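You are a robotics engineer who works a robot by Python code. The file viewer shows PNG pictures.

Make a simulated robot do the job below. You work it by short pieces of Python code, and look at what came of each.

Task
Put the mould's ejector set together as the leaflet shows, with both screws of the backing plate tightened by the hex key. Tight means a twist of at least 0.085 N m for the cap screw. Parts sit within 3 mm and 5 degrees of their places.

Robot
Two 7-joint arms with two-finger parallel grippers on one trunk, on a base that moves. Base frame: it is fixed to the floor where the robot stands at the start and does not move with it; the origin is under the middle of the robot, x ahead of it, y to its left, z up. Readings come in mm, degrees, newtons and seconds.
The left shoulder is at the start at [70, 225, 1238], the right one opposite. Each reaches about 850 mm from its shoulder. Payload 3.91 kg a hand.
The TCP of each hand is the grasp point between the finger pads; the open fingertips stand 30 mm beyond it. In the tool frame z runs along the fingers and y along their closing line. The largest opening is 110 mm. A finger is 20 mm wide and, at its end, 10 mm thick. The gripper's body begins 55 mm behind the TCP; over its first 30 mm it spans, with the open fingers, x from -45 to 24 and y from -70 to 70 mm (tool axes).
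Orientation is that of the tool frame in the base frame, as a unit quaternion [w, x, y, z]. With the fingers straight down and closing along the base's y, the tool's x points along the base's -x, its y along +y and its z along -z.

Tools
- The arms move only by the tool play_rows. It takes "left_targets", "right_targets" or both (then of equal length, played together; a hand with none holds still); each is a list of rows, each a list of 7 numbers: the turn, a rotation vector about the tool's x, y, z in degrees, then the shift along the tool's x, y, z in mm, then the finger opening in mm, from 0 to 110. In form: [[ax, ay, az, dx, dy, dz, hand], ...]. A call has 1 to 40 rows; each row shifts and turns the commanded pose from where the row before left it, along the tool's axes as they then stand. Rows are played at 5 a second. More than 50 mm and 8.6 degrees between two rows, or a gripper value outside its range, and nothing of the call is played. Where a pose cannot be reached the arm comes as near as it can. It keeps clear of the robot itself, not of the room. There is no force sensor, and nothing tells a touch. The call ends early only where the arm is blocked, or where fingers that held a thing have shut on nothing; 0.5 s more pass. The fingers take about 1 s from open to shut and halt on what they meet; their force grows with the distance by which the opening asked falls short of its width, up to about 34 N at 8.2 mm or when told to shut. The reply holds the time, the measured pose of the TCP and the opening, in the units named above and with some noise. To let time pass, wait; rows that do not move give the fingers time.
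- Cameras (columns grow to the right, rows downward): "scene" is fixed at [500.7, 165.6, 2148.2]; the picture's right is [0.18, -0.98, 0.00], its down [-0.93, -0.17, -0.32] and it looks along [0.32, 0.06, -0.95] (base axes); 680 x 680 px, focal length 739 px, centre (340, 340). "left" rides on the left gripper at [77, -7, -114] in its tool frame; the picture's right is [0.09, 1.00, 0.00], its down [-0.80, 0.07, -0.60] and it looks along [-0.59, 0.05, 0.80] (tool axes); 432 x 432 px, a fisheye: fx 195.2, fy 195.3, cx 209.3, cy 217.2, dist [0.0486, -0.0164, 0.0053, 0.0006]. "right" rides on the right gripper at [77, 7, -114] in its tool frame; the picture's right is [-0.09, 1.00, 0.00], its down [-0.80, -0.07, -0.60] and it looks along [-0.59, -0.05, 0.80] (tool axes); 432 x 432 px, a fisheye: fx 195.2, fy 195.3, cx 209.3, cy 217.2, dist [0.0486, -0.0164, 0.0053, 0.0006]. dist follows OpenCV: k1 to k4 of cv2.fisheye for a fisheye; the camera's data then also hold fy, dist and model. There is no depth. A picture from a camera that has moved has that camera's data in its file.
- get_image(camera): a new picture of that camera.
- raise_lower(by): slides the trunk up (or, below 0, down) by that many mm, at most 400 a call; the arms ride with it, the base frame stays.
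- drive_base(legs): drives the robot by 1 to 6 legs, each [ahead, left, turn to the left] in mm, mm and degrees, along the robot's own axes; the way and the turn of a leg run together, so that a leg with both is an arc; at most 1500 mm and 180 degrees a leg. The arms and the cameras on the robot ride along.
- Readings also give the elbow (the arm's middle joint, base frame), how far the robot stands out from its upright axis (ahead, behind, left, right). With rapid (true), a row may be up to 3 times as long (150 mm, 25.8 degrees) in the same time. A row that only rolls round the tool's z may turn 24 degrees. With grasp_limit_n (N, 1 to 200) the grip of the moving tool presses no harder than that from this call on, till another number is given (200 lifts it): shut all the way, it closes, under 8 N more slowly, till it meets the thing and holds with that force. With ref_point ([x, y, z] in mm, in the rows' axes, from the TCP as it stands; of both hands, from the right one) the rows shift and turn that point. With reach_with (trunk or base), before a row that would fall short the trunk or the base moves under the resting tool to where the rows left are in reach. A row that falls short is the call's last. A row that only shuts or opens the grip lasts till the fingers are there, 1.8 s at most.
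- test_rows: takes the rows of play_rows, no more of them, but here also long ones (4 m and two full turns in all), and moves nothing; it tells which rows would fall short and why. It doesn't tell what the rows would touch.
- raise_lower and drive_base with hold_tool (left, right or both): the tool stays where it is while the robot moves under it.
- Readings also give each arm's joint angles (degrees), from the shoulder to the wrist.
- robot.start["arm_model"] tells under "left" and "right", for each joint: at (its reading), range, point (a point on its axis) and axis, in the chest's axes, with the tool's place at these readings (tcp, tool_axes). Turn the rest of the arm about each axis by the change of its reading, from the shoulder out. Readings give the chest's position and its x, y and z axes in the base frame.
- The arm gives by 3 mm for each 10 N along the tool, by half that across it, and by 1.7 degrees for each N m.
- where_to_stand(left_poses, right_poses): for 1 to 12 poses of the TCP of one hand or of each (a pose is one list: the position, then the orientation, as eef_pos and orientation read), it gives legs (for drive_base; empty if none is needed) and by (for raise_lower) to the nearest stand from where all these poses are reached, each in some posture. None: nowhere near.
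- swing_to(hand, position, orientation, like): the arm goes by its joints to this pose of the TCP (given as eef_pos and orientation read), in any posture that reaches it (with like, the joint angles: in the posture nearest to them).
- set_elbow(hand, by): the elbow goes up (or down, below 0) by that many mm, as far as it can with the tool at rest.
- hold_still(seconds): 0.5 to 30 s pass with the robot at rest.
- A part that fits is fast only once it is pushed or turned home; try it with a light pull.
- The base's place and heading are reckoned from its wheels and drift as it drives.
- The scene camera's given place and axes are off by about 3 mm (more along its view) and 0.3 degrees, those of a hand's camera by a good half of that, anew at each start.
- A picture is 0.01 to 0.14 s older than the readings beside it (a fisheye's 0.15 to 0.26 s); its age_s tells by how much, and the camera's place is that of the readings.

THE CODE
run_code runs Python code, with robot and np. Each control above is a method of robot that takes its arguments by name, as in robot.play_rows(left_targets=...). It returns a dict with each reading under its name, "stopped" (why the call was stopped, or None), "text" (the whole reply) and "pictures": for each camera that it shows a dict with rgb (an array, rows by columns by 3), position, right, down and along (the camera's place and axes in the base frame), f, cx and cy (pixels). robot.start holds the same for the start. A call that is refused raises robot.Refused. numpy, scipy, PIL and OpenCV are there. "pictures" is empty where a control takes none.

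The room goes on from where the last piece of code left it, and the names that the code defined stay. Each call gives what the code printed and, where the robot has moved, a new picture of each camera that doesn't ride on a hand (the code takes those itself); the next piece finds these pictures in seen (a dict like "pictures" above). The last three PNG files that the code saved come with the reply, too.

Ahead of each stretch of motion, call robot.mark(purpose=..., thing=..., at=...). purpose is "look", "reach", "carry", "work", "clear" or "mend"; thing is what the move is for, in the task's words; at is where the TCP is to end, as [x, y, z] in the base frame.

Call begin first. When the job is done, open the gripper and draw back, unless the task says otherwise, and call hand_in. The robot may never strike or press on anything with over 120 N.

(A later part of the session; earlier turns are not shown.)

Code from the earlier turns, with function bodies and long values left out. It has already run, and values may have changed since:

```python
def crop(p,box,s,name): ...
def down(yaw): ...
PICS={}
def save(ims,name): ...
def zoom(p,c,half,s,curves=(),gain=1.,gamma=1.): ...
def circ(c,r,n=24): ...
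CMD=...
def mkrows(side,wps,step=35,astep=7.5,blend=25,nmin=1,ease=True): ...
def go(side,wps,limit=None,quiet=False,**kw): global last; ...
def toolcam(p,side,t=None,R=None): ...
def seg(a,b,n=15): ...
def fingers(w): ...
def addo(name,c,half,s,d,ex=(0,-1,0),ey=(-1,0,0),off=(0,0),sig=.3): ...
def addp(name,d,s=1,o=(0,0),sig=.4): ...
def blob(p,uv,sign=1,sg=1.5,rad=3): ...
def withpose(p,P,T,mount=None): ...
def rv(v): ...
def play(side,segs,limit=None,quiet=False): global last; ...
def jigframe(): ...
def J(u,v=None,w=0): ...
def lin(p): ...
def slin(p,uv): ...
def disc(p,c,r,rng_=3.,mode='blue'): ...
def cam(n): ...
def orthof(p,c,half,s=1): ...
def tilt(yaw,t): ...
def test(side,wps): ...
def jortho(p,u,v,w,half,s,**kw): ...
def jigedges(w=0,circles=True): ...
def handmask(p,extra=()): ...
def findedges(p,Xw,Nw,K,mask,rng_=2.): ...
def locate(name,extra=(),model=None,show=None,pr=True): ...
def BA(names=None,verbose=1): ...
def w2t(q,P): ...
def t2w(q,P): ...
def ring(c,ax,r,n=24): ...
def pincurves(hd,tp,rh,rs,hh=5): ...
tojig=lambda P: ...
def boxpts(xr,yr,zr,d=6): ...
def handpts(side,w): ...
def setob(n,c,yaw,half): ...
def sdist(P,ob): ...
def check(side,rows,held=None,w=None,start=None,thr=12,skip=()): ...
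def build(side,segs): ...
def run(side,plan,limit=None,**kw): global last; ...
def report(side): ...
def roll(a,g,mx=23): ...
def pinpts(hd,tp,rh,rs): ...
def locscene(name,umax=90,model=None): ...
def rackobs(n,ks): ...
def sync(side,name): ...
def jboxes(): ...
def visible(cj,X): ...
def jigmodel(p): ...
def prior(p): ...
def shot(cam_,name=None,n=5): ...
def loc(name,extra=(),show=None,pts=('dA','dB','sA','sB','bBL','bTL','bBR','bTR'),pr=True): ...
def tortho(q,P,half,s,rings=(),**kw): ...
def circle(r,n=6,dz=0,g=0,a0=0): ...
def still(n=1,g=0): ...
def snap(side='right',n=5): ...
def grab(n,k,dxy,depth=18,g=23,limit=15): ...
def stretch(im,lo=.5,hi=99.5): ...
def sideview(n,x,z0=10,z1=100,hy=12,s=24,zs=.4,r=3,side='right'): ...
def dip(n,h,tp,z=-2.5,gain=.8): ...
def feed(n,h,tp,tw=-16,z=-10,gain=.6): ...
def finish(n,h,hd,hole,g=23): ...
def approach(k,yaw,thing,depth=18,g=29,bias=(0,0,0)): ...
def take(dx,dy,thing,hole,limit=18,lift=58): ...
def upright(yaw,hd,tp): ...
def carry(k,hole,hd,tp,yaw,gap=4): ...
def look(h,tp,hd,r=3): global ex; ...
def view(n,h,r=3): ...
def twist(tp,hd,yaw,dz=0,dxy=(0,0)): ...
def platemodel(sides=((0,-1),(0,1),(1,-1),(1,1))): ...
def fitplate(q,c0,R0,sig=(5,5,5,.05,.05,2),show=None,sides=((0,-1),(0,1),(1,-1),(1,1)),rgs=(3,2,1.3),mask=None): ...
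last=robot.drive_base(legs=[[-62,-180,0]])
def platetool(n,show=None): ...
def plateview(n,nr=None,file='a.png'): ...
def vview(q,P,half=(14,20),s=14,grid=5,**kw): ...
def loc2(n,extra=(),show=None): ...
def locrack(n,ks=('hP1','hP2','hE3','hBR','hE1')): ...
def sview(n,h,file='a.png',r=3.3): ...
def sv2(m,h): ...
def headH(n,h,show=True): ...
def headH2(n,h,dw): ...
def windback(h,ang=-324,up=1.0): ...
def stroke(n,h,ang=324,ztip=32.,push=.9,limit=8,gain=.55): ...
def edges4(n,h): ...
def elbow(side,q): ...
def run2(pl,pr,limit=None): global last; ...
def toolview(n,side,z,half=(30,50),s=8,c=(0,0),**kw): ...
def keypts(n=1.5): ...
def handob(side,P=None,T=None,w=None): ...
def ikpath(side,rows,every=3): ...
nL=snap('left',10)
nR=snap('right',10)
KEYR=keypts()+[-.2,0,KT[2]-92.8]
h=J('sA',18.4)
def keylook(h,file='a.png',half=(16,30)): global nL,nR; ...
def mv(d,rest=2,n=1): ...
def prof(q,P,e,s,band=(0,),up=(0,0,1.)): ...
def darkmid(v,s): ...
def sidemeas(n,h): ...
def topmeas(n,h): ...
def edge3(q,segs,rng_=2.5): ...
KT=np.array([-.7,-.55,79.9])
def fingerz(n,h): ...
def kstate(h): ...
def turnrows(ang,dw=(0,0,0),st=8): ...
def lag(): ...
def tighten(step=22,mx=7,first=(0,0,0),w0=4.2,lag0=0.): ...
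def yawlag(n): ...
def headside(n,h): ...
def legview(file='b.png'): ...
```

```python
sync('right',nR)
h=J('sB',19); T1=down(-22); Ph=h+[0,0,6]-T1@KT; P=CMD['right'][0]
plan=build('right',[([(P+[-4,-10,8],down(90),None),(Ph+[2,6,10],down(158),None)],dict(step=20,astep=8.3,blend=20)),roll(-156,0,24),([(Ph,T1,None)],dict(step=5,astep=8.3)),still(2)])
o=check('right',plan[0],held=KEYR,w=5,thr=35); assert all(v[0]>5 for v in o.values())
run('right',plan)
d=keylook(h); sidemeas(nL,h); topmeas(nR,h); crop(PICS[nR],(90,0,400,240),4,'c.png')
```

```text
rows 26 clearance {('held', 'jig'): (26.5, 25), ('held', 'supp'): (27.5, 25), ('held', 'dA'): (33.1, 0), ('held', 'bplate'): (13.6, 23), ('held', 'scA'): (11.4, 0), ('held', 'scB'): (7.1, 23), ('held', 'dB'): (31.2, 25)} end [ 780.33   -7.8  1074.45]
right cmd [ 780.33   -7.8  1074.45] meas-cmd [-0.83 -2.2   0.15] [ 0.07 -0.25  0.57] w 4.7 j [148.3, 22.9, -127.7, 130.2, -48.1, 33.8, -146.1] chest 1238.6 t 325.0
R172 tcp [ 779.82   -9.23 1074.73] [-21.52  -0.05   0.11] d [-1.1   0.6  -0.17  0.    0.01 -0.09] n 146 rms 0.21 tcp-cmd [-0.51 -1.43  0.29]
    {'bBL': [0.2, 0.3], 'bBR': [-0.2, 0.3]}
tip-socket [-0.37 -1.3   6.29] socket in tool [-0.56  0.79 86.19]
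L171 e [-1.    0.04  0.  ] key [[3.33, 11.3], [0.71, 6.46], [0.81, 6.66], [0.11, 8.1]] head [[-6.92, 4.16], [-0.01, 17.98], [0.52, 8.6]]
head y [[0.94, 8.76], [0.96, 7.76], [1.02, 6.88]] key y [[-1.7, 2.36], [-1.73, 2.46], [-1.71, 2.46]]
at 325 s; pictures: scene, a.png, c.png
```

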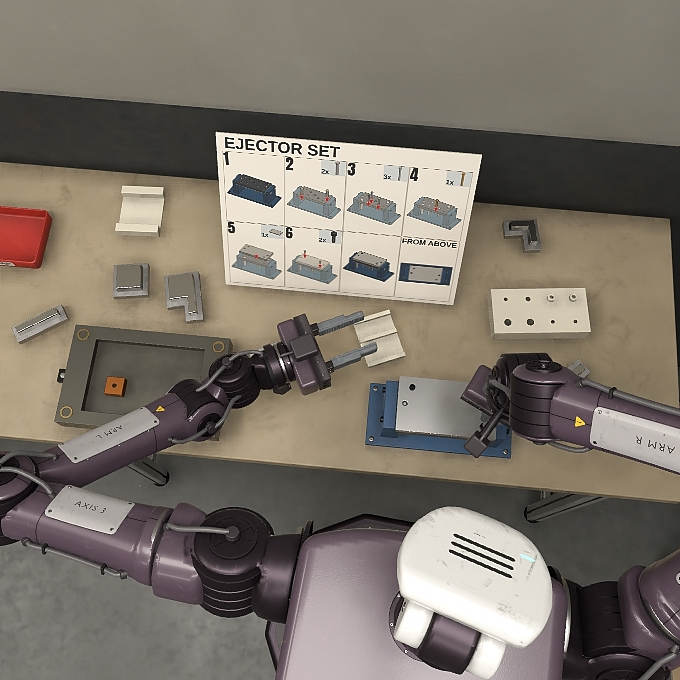

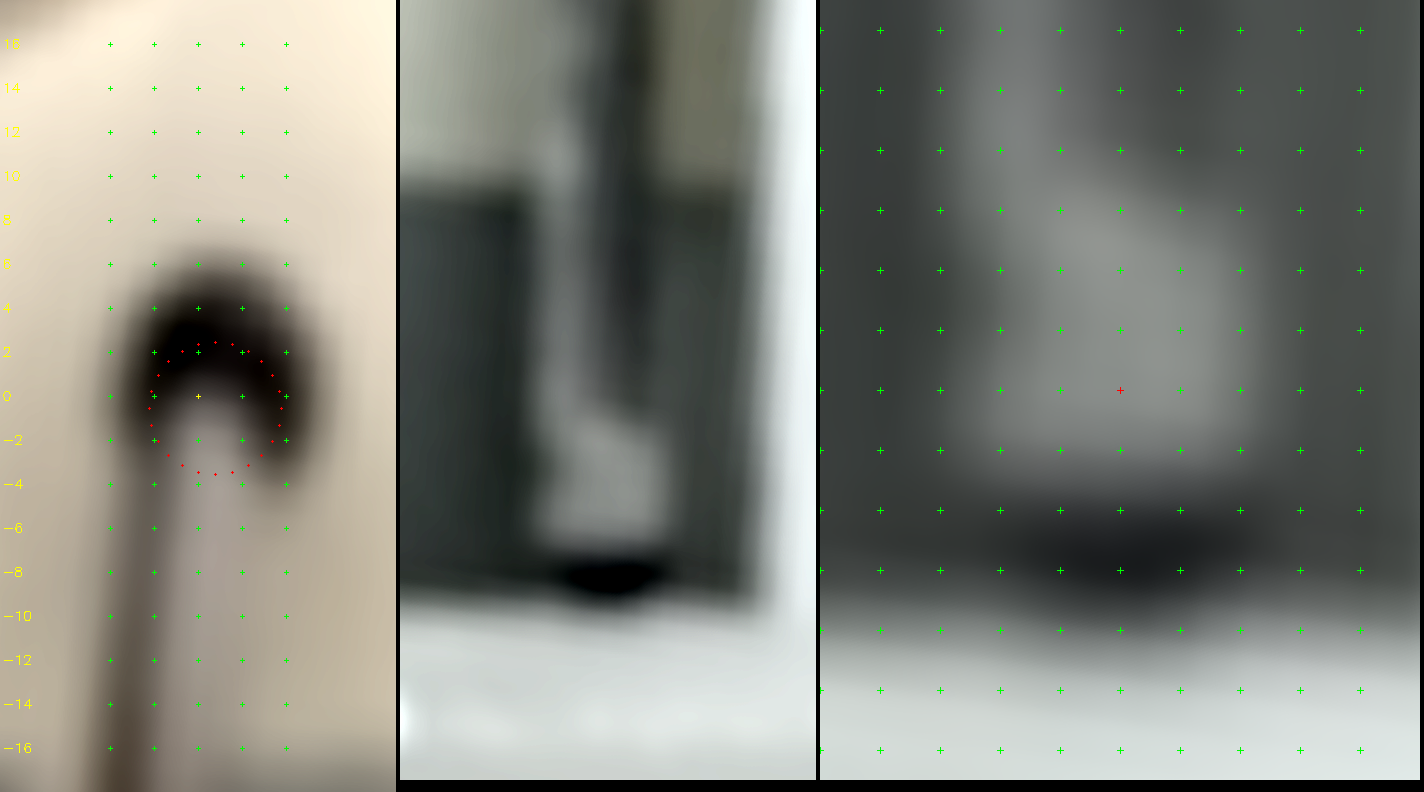

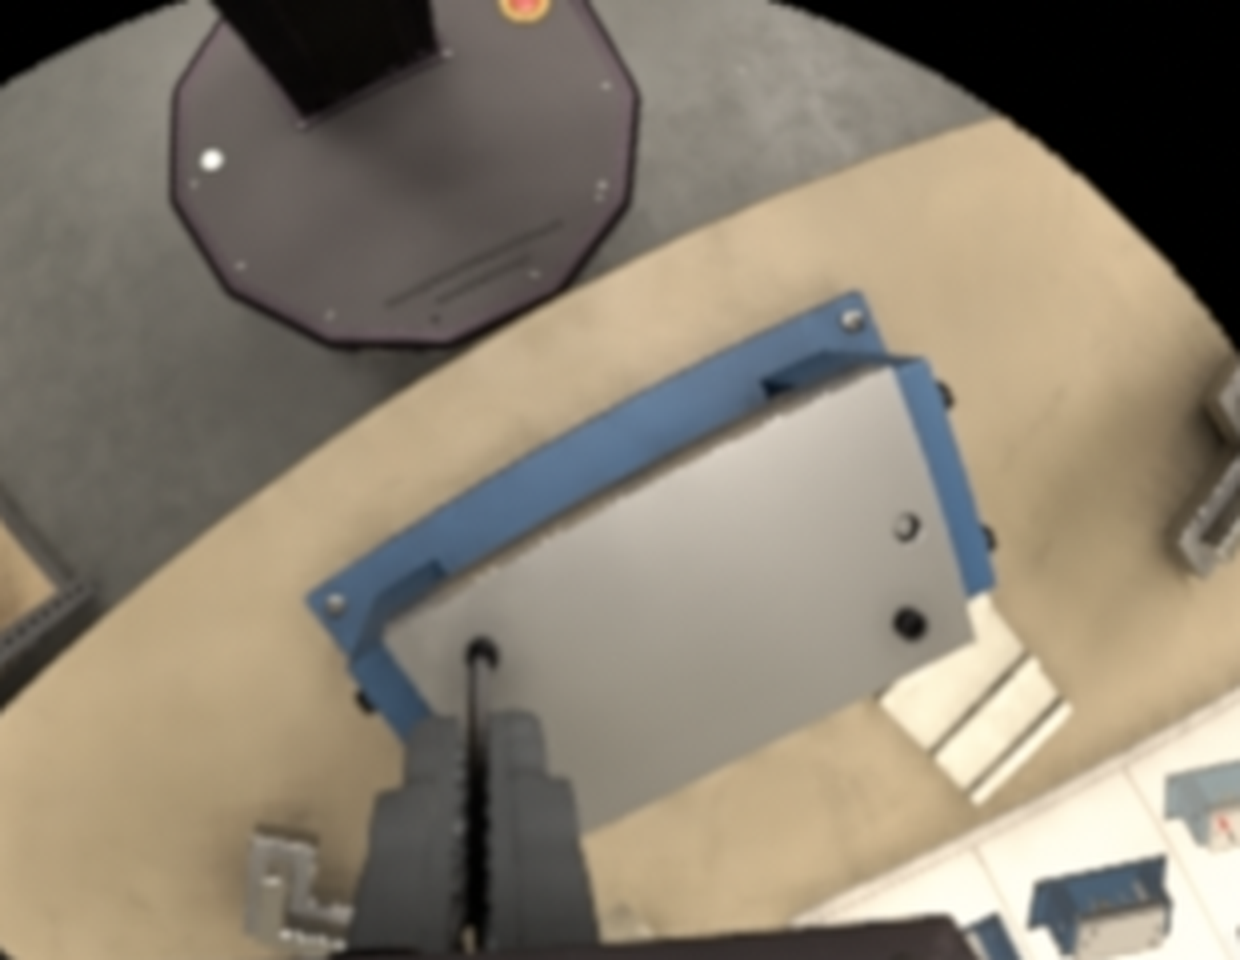

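```python
KT=np.array([-.1,-.3,79.9])
run('right',build('right',[('rows',[[0,0,0,-.4,.9,3,0],[0,0,0,0,0,1.8,0]]),still(2)]))
d=keylook(h); sidemeas(nL,h); topmeas(nR,h)
```

```text
right cmd [ 781.04   -7.11 1069.65] meas-cmd [-1.64 -0.99  1.65] [ 0.23 -0.04  0.32] w 4.7 j [147.5, 22.5, -127.8, 130.0, -47.9, 33.0, -145.8] chest 1238.6 t 325.9
R174 tcp [ 780.76   -7.68 1070.49] [-21.81  -0.01   0.1 ] d [ 0.71 -0.35 -0.86 -0.13 -0.05 -0.24] n 154 rms 0.21 tcp-cmd [-0.29 -0.56  0.84]
    {'bBL': [0.2, 0.3], 'bBR': [-0.0, 0.3]}
tip-socket [0.02 0.7  2.04] socket in tool [-0.34 -0.96 81.94]
L173 e [-1.    0.04  0.  ] key [[0.19, 3.98], [0.06, 5.68], [0.39, 5.06], [0.25, 5.38]] head [[-6.28, 5.44], [0.36, 17.24], [1.63, 14.7]]
head y [[-1.12, 9.2], [-1.16, 8.4], [-1.27, 6.82]] key y [[-1.73, 2.46], [-1.74, 2.44], [-1.73, 2.58]]
at 326 s; pictures: scene, a.png
```

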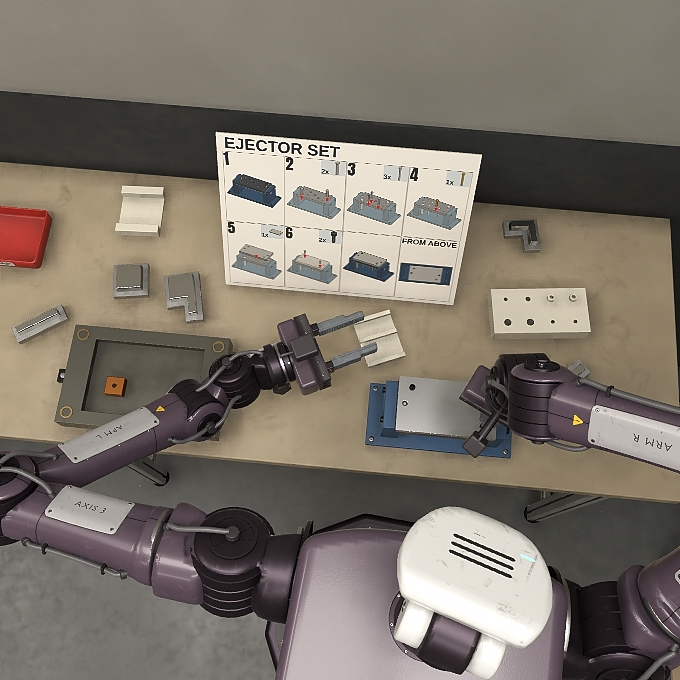

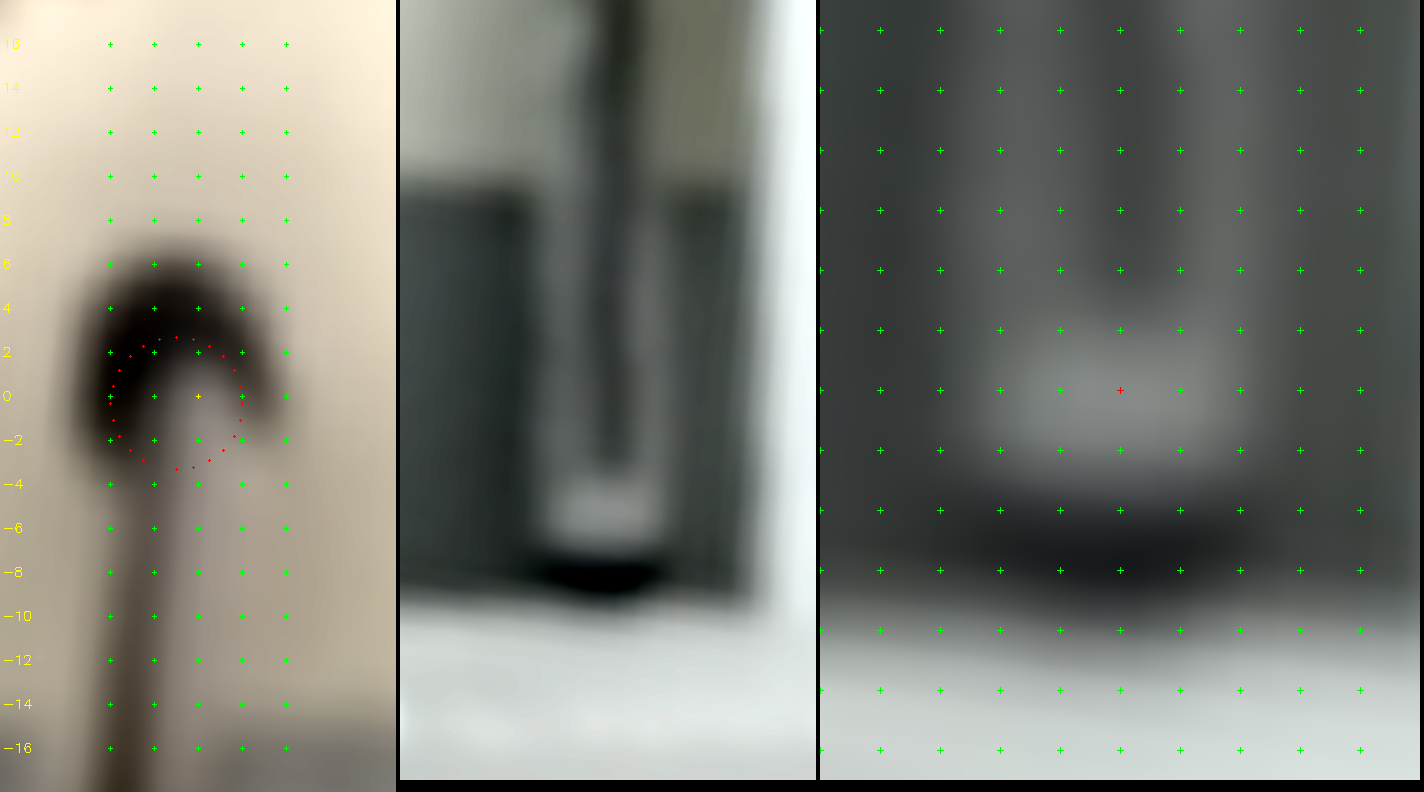

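```python
robot.mark(purpose='work',thing='hex key in second cap screw',at=(h+[0,0,76]).tolist())
run('right',build('right',[('rows',[[0,0,0,-.15,-.55,1,0],[0,0,0,0,0,1.8,0],[0,0,0,0,0,1.8,0]]),still(2)]))
def kstate2(h):
    d=keylook(h); topmeas(nR,h); fingerz(nL,h); return d
for m in ('L171','L173'): fingerz(m,h)
d=kstate2(h)
```

```text
right cmd [ 780.98   -7.68 1065.05] meas-cmd [1.12 1.38 2.25] [0.13 0.09 0.32] w 4.7 j [146.9, 22.2, -128.2, 129.8, -47.8, 32.5, -146.0] chest 1238.7 t 327.0
L171 fingertip z [56.86 48.  ] ref px -0.7 corrected 51.32
L173 fingertip z [52.14 51.32] ref px -0.8 corrected 50.47
R176 tcp [ 781.73   -8.26 1066.15] [-21.68   0.12   0.02] d [-0.51 -1.33 -1.67 -0.1  -0.04 -0.09] n 141 rms 0.20 tcp-cmd [ 0.75 -0.58  1.1 ]
    {'bBL': [0.1, 0.6], 'bBR': [-0.0, 0.3]}
tip-socket [ 0.79  0.08 -2.3 ] socket in tool [ 0.6  -0.67 77.6 ]
head y [[-0.4, 9.68], [-0.39, 8.46], [-0.08, 6.52]] key y [[-1.73, 2.38], [-1.75, 2.46], [-1.78, 2.52]]
L175 fingertip z [48.08 47.5 ] ref px -0.5 corrected 47.0
at 327 s; pictures: scene, a.png
```

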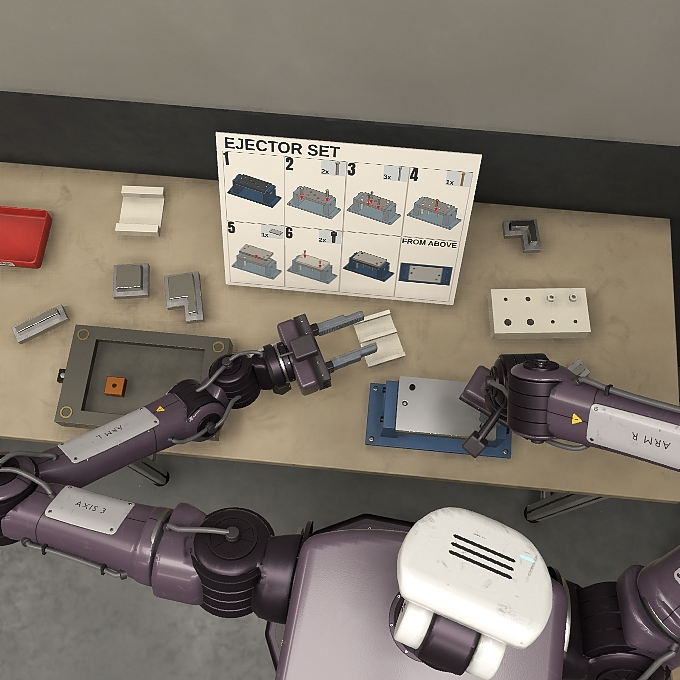

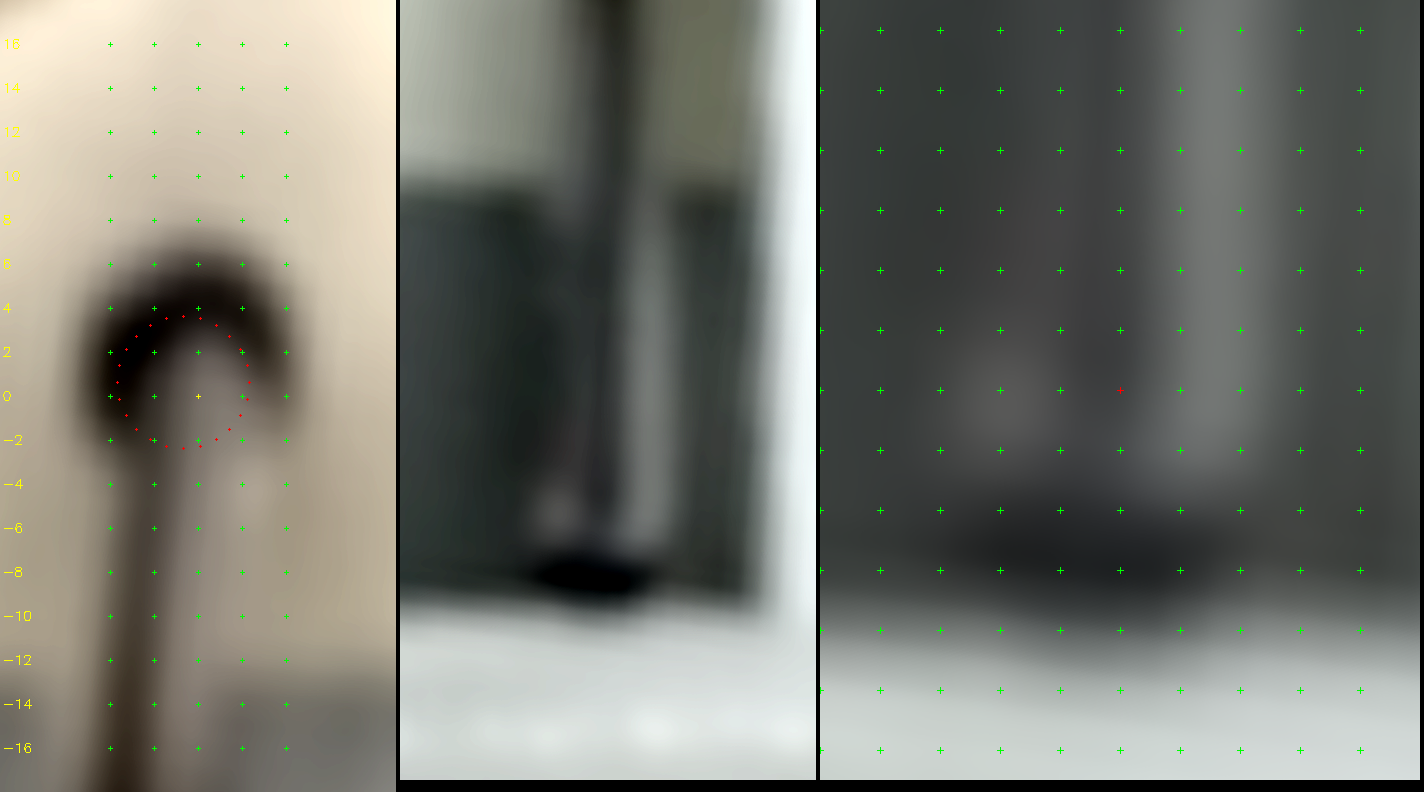

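```python
run('right',build('right',[('rows',[[0,0,0,.5,-.2,0,0]]),turnrows(62,(0,0,-2.2)),still(2)]))
d=kstate2(h)
```

```text
right cmd [ 780.44   -7.68 1062.85] meas-cmd [ 0.66 -0.42  0.55] [-0.08 -0.09  0.65] w 4.7 j [140.9, 25.3, -122.3, 129.5, -55.5, 30.0, -85.8] chest 1238.6 t 329.5
R178 tcp [ 780.81   -8.11 1063.5 ] [-83.75  -0.12   0.09] d [-0.55 -0.07 -1.04 -0.05  0.05 -0.32] n 128 rms 0.24 tcp-cmd [ 0.38 -0.43  0.65]
    {}
tip-socket [-0.1   0.17 -4.95] socket in tool [-0.29 -0.21 74.95]
head y [[0.1, 9.24], [0.04, 8.72], [-0.13, 7.74]] key y [[0.83, 3.14], [-0.25, 5.26], [-0.25, 6.06]]
L177 fingertip z [45.52 44.84] ref px -0.55 corrected 44.31
at 330 s; pictures: scene, a.png
```

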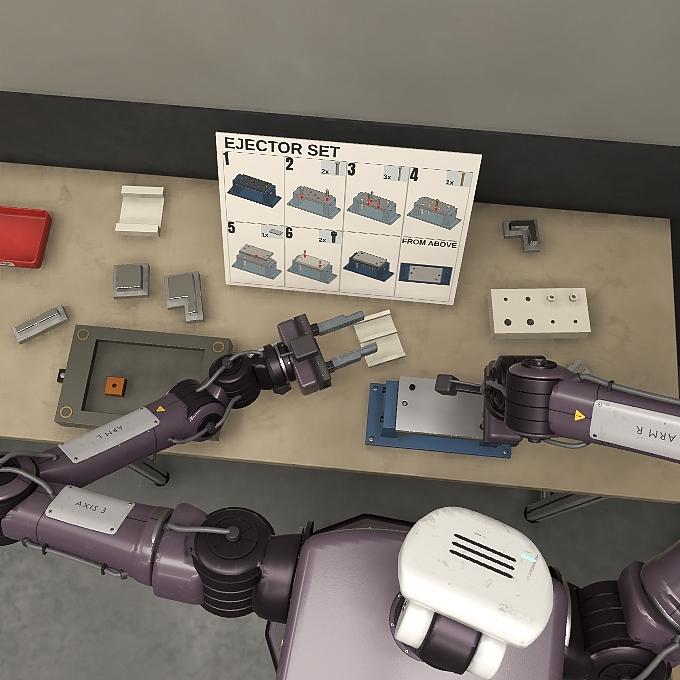

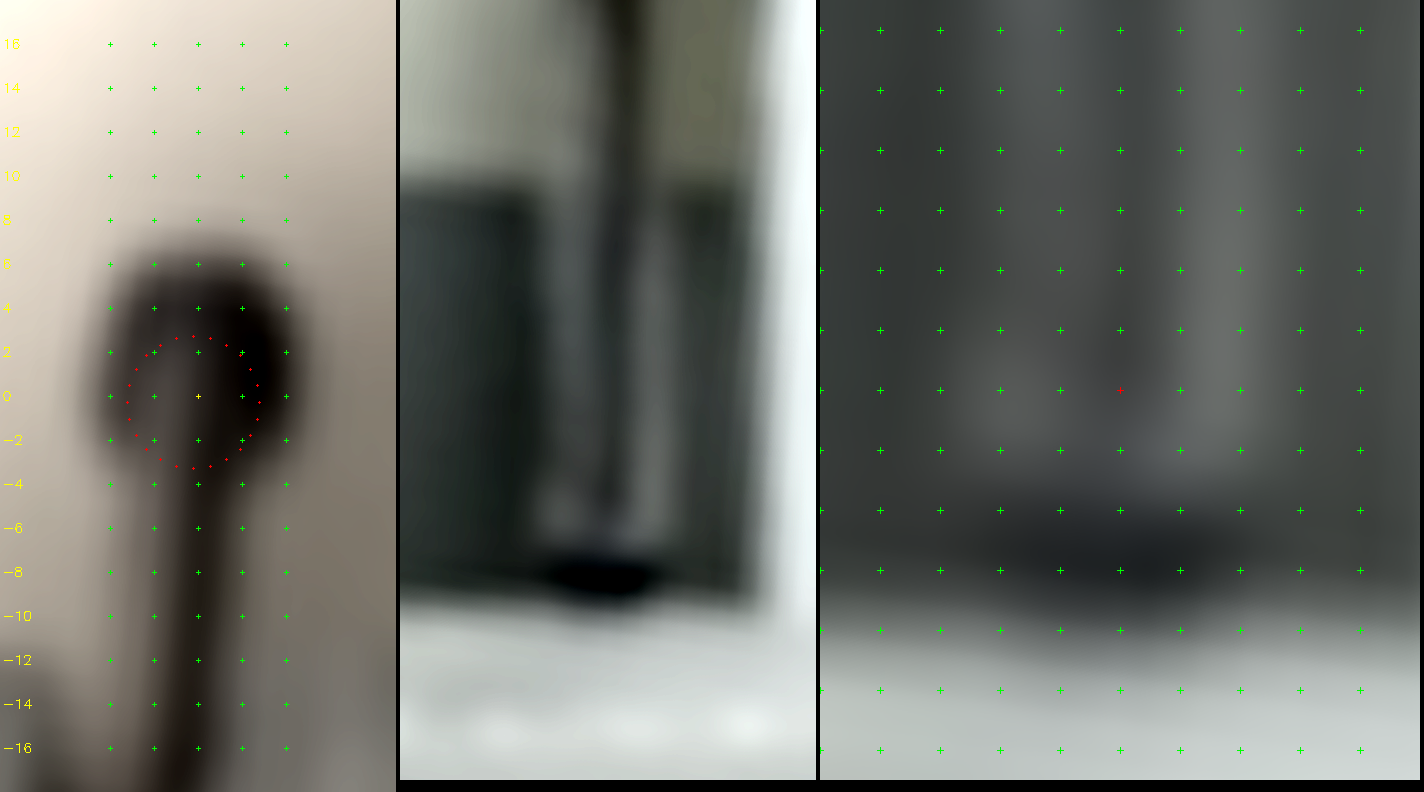

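```python
run('right',build('right',[('rows',[[0,0,4,0,0,1.8,0]]),roll(116,0,20)]))
assert last['right_grip_width']<5.0
tighten(step=22,mx=6,w0=4.6,lag0=.55)
d=kstate2(h); print(yawlag(nR))
```

```text
right cmd [ 780.44   -7.68 1061.05] meas-cmd [ 0.76 -0.32  1.95] [-0.07 -0.34  0.35] w 4.7 j [131.7, 29.1, -113.1, 128.7, -66.2, 26.7, 31.7] chest 1238.7 t 331.7
right cmd [ 780.44   -7.68 1061.05] meas-cmd [ 0.86 -0.62  1.85] [ 0.17 -0.2   0.57] w 4.7 j [130.3, 29.6, -111.9, 128.5, -67.6, 26.2, 53.2] chest 1240.2 t 332.4
right cmd [ 780.44   -7.68 1061.05] meas-cmd [ 0.96 -0.72  1.85] [ 0.19 -0.13  0.59] w 4.7 j [128.0, 30.4, -109.7, 128.2, -69.9, 25.4, 74.4] chest 1240.2 t 333.1
right cmd [ 780.44   -7.68 1061.05] meas-cmd [ 0.06 -0.62  2.05] [ 0.24 -0.08  0.57] w 4.7 j [126.9, 30.9, -108.4, 128.1, -71.2, 25.1, 96.1] chest 1239.0 t 333.9
right cmd [ 780.44   -7.68 1061.05] meas-cmd [ 0.06 -0.52  2.05] [ 0.22 -0.13  0.56] w 4.7 j [128.9, 30.3, -110.4, 128.3, -69.2, 26.0, 118.5] chest 1238.6 t 334.9
right cmd [ 780.44   -7.68 1061.05] meas-cmd [-0.14 -0.12  1.95] [-0.06 -0.15  0.16] w 4.7 j [127.4, 30.3, -108.9, 128.2, -70.8, 25.3, 140.8] chest 1240.5 t 335.7
right cmd [ 780.44   -7.68 1061.05] meas-cmd [0.36 0.38 0.95] [-0.2  -0.16  0.49] w 4.7 j [125.2, 30.9, -106.6, 128.0, -73.1, 24.5, 162.1] chest 1240.5 t 336.5
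R180 tcp [ 780.56   -7.85 1062.87] [25.06  0.05 -0.33] d [-0.51 -0.97 -0.08 -0.19  0.03  0.45] n 135 rms 0.24 tcp-cmd [ 0.12 -0.17  1.82]
    {'bBL': [-0.3, 0.1], 'bBR': [-0.2, 0.3]}
tip-socket [ 0.13  0.05 -5.58] socket in tool [ 0.05 -0.32 74.32]
head y [[-0.22, 8.96], [-0.23, 8.34], [-0.19, 7.82]] key y [[-0.56, 4.8], [-0.58, 4.76], [-0.67, 5.26]]
L179 fingertip z [44.6 44.7] ref px -0.55 corrected 43.78
[-0.13 -0.13  0.61]
at 336 s; pictures: scene, a.png
```

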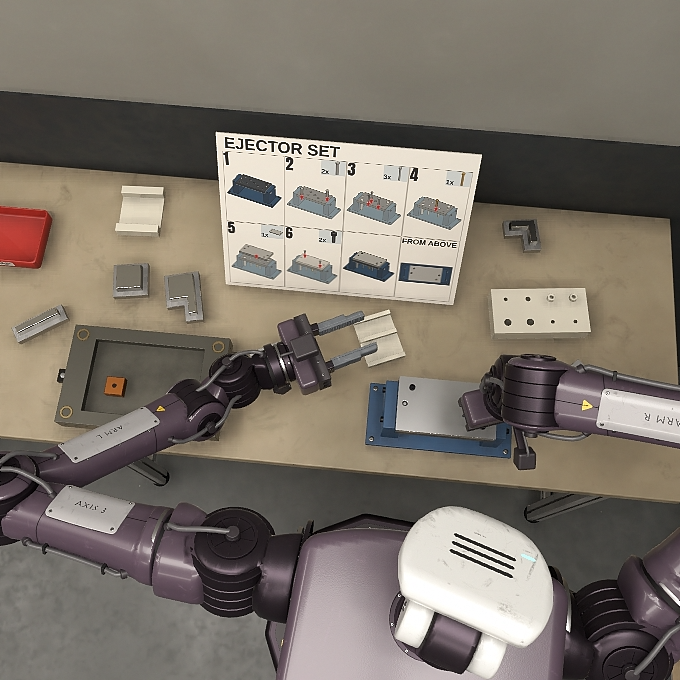

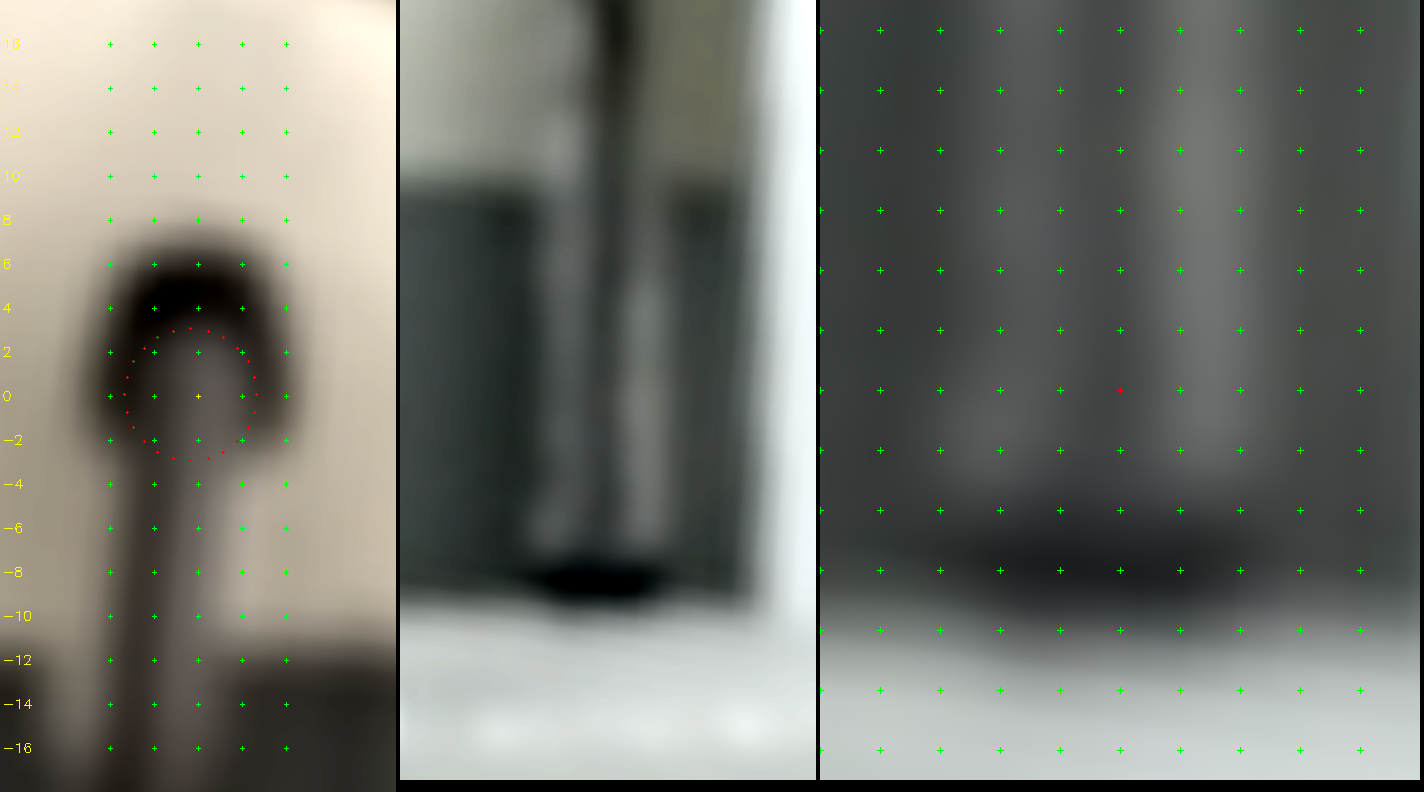

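```python
run('right',build('right',[('rows',[[0,0,-3,0,0,-1,0],[0,0,0,0,0,-6.5,0]]),roll(-240,0,24),still(2)]))
d=kstate2(h)
```

```text
right cmd [ 780.44   -7.68 1068.55] meas-cmd [0.06 1.08 1.05] [-0.   -0.16  0.25] w 4.7 j [144.7, 24.0, -125.0, 129.8, -51.8, 32.0, -75.7] chest 1238.3 t 339.7
R182 tcp [ 781.32   -7.49 1068.43] [-92.82  -0.14   0.21] d [-0.26 -0.44 -1.28 -0.19  0.   -0.13] n 154 rms 0.23 tcp-cmd [ 0.89  0.19 -0.12]
    {}
tip-socket [ 0.52  0.79 -0.02] socket in tool [-0.92 -0.78 79.88]
head y [[-0.73, 9.46], [-0.53, 8.7], [-0.55, 7.74]] key y [[-0.36, 4.96], [-0.38, 5.12], [-0.36, 5.24]]
L181 fingertip z [50.4  50.14] ref px -0.9 corrected 48.85
at 340 s; pictures: scene, a.png
```

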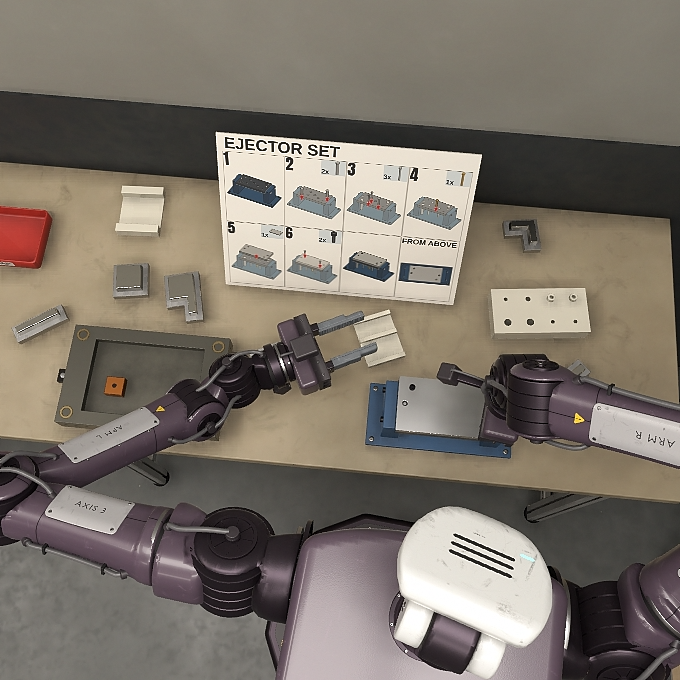

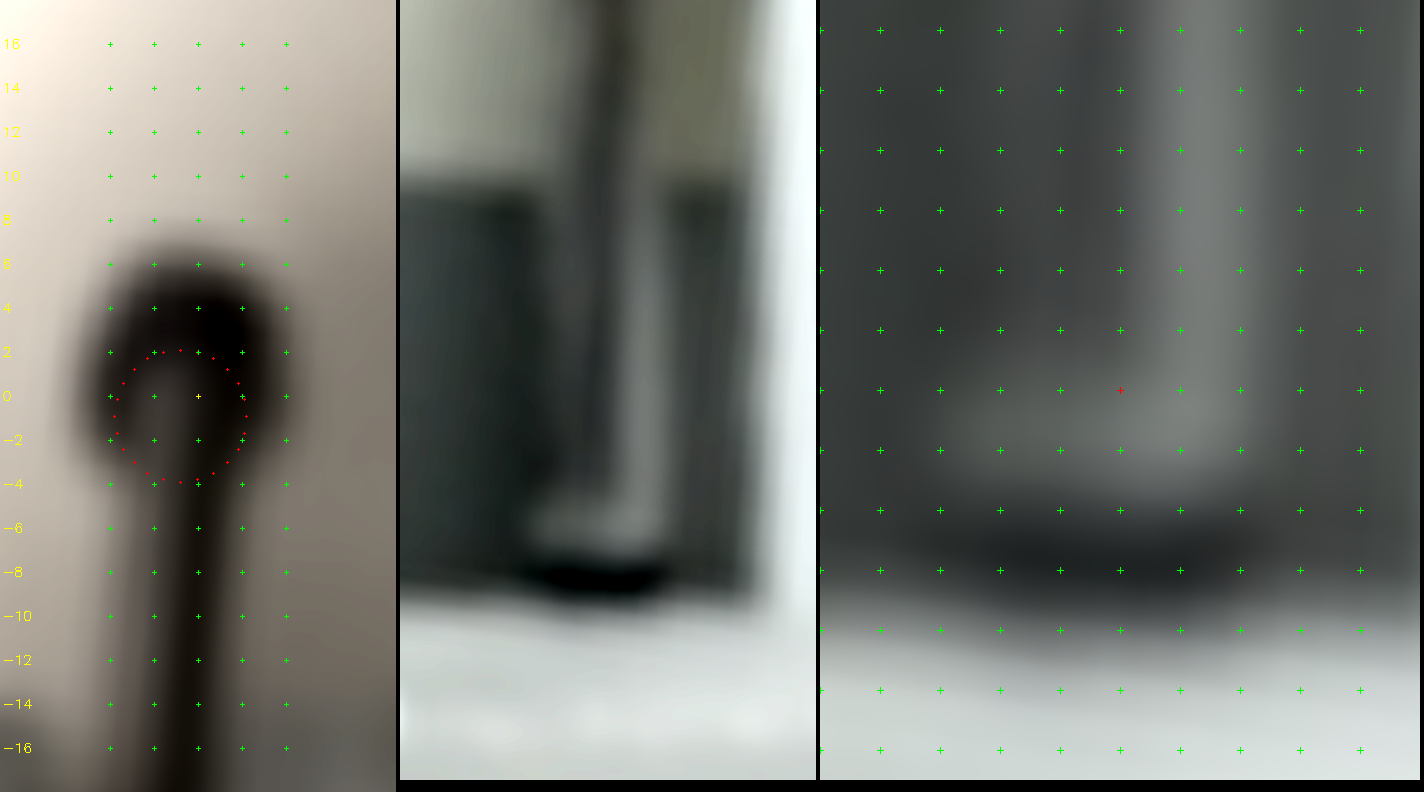

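```python
run('right',build('right',[('rows',[[0,0,0,-.5,-.5,.5,0],[0,0,0,0,0,1.5,0],[0,0,0,0,0,2.3,0],[0,0,0,0,0,2.3,0]]),still(2)]))
d=kstate2(h)
```

```text
right cmd [ 779.91   -8.15 1061.95] meas-cmd [0.69 1.35 0.85] [-0.25 -0.07  0.08] w 4.7 j [143.7, 23.5, -125.4, 129.7, -51.6, 31.0, -75.5] chest 1238.3 t 341.0
R184 tcp [ 780.97   -7.88 1062.72] [-92.97  -0.31   0.1 ] d [-0.8  -1.07 -0.68 -0.18  0.02 -0.19] n 158 rms 0.19 tcp-cmd [1.06 0.27 0.77]
    {}
tip-socket [ 0.01  0.17 -5.72] socket in tool [-0.3  -0.29 74.18]
head y [[-0.11, 9.58], [0.03, 8.94], [-0.03, 7.74]] key y [[-0.28, 5.24], [-0.38, 5.16], [-0.47, 5.62]]
L183 fingertip z [44.58 44.18] ref px -0.7 corrected 43.28
at 341 s; pictures: scene, a.png
```

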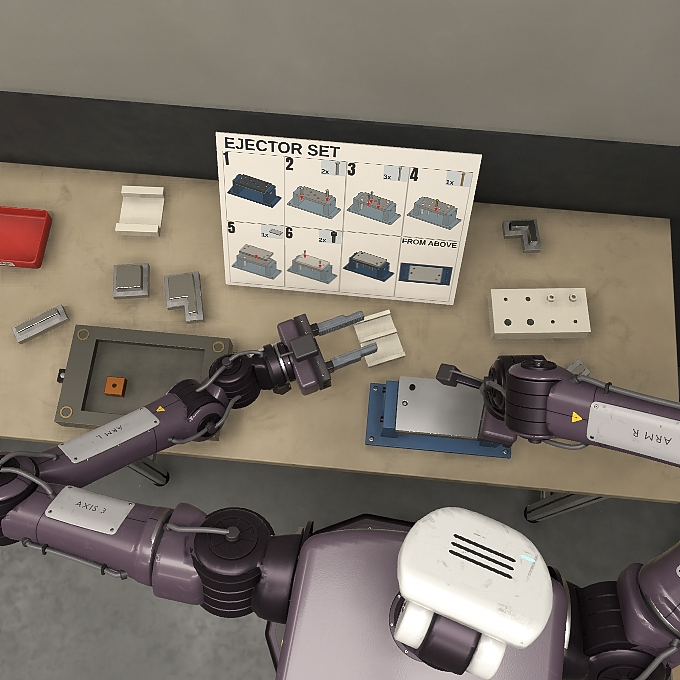

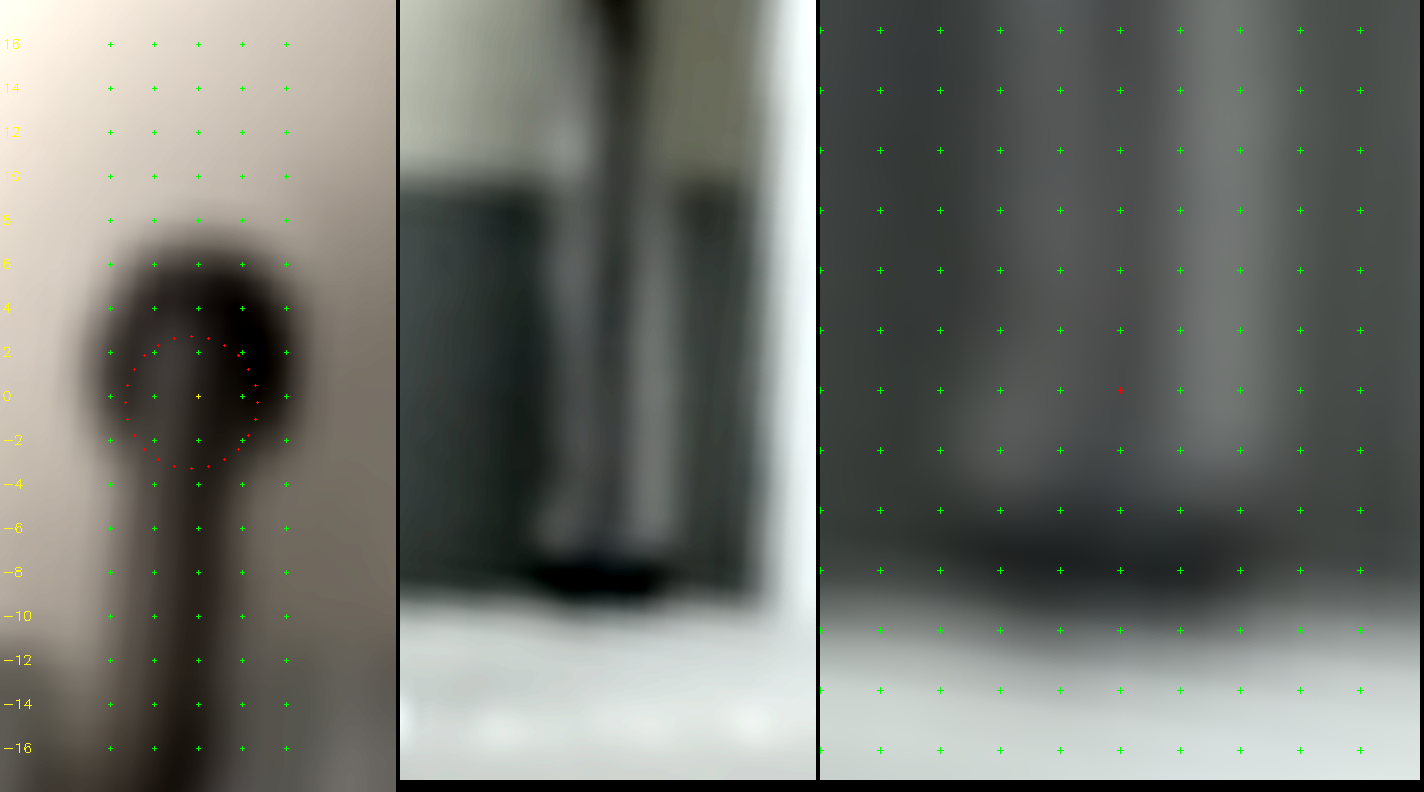

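```python
tighten(step=18,mx=13,first=(0,0,-1.2),w0=4.6,lag0=.5)
d=kstate2(h); print(yawlag(nR))
```

```text
right cmd [ 779.91   -8.15 1060.75] meas-cmd [0.89 1.15 2.05] [0.09 0.06 0.32] w 4.7 j [142.4, 24.5, -124.1, 129.5, -53.3, 30.7, -58.5] chest 1238.5 t 342.3
right cmd [ 779.91   -8.15 1060.75] meas-cmd [0.59 0.95 1.95] [ 0.1  -0.21  0.34] w 4.7 j [141.2, 25.3, -123.0, 129.7, -54.7, 29.9, -40.8] chest 1239.3 t 343.1
right cmd [ 779.91   -8.15 1060.75] meas-cmd [0.99 0.65 1.45] [ 0.39 -0.12  0.46] w 4.7 j [139.2, 26.6, -121.0, 129.6, -57.1, 29.1, -23.5] chest 1239.2 t 343.8
right cmd [ 779.91   -8.15 1060.75] meas-cmd [-0.11  0.25  0.25] [-0.11 -0.01  0.51] w 4.7 j [138.3, 26.6, -119.8, 129.3, -58.6, 29.3, -5.7] chest 1238.4 t 344.6
right cmd [ 779.91   -8.15 1060.75] meas-cmd [-0.41  0.05  0.25] [ 0.11 -0.35  0.48] w 4.7 j [136.3, 27.7, -117.8, 129.3, -60.9, 28.2, 11.8] chest 1238.4 t 345.3
right cmd [ 779.91   -8.15 1060.75] meas-cmd [-0.21 -0.05  0.15] [ 0.2  -0.15  0.38] w 4.7 j [135.3, 28.2, -116.8, 129.0, -62.1, 28.0, 29.4] chest 1239.2 t 346.0
right cmd [ 779.91   -8.15 1060.75] meas-cmd [-0.51 -0.05  0.15] [ 0.14 -0.29  0.36] w 4.7 j [134.1, 28.5, -115.7, 129.2, -63.3, 27.3, 47.5] chest 1240.0 t 347.0
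right cmd [ 779.91   -8.15 1060.75] meas-cmd [-0.51  0.15  0.15] [ 0.19 -0.37  0.44] w 4.7 j [132.2, 29.2, -113.7, 129.0, -65.5, 26.6, 64.9] chest 1240.0 t 347.8
right cmd [ 779.91   -8.15 1060.75] meas-cmd [-0.11  0.25  0.05] [ 0.36 -0.28  1.26] w 4.9 j [131.6, 29.6, -113.2, 128.8, -66.1, 26.6, 81.7] chest 1239.5 t 348.5
resistance
R186 tcp [ 781.22   -8.3  1062.88] [107.44  -0.07  -0.33] d [-0.27 -0.63  0.24 -0.13 -0.    1.14] n 67 rms 0.39 tcp-cmd [ 1.31 -0.15  2.14]
    {'bBR': [0.1, 0.1]}
tip-socket [ 1.1   0.68 -5.56] socket in tool [ 0.21  0.93 74.33]
head y [[0.21, 9.1], [0.27, 8.9], [0.2, 7.92]] key y [[-0.5, 5.08], [-0.33, 4.9], [-0.23, 4.74]]
L185 fingertip z [44.74 52.16] ref px -1.05 corrected 46.79
[ 0.28 -0.3   1.3 ]
at 348 s; pictures: scene, a.png
```

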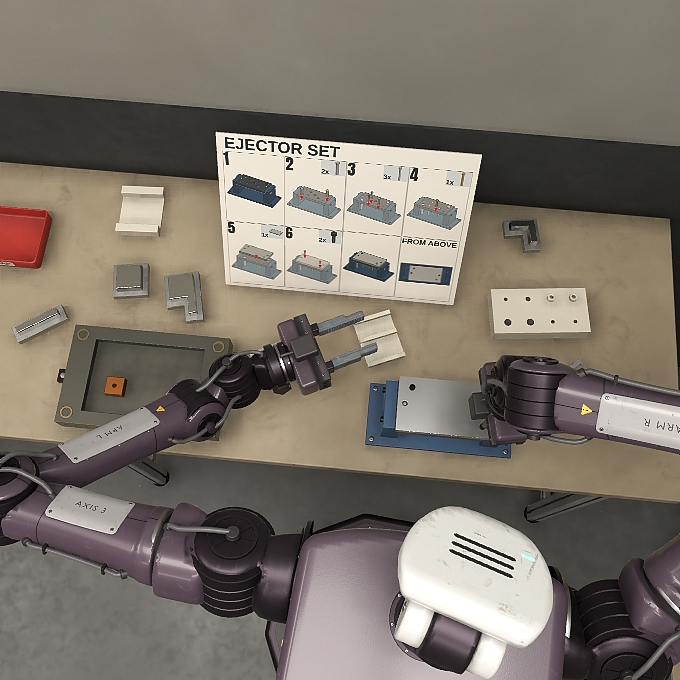

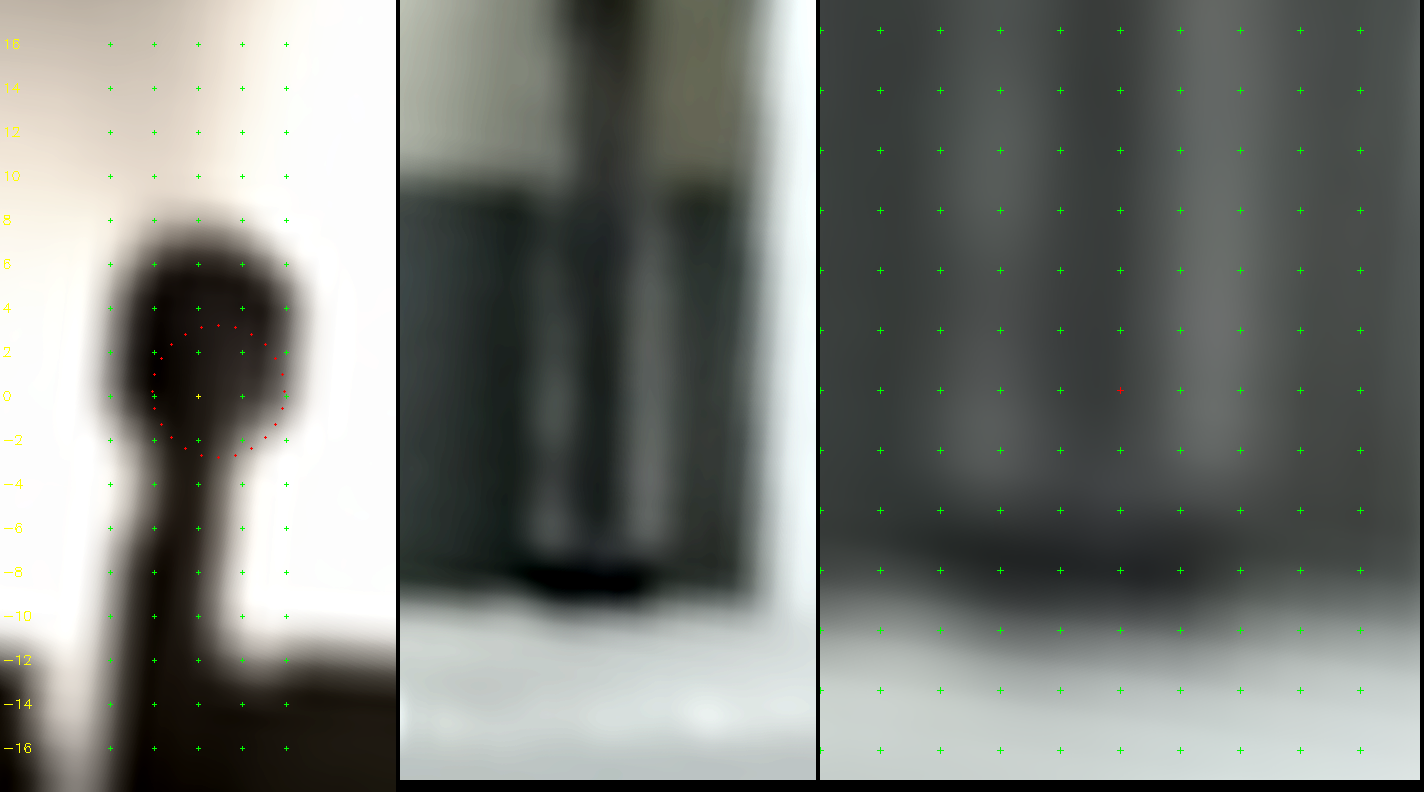

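```python
run('right',build('right',[('rows',[[0,0,4,0,0,0,0]]),still(2)]))
d=kstate2(h); print(yawlag(nR)); legview()
```

```text
right cmd [ 779.91   -8.15 1060.75] meas-cmd [-0.31  0.15  0.05] [ 0.44 -0.36  1.09] w 4.7 j [131.2, 29.9, -112.7, 129.1, -66.5, 26.2, 85.8] chest 1239.5 t 349.1
R188 tcp [ 780.68   -8.43 1062.54] [102.21   0.    -0.36] d [-0.6  -0.1   0.28 -0.33  0.04  0.01] n 70 rms 0.34 tcp-cmd [ 0.77 -0.28  1.79]
    {'bBR': [0.3, 0.6]}
tip-socket [ 0.67  0.41 -5.9 ] socket in tool [ 0.16  0.41 73.99]
head y [[0.22, 9.28], [0.33, 9.06], [0.49, 8.54]] key y [[-0.51, 5.38], [-0.4, 5.32], [-0.14, 5.28]]
L187 fingertip z [44.76 52.08] ref px -0.85 corrected 47.08
[ 0.4 -0.4  1.2]
at 349 s; pictures: scene, a.png, b.png
```

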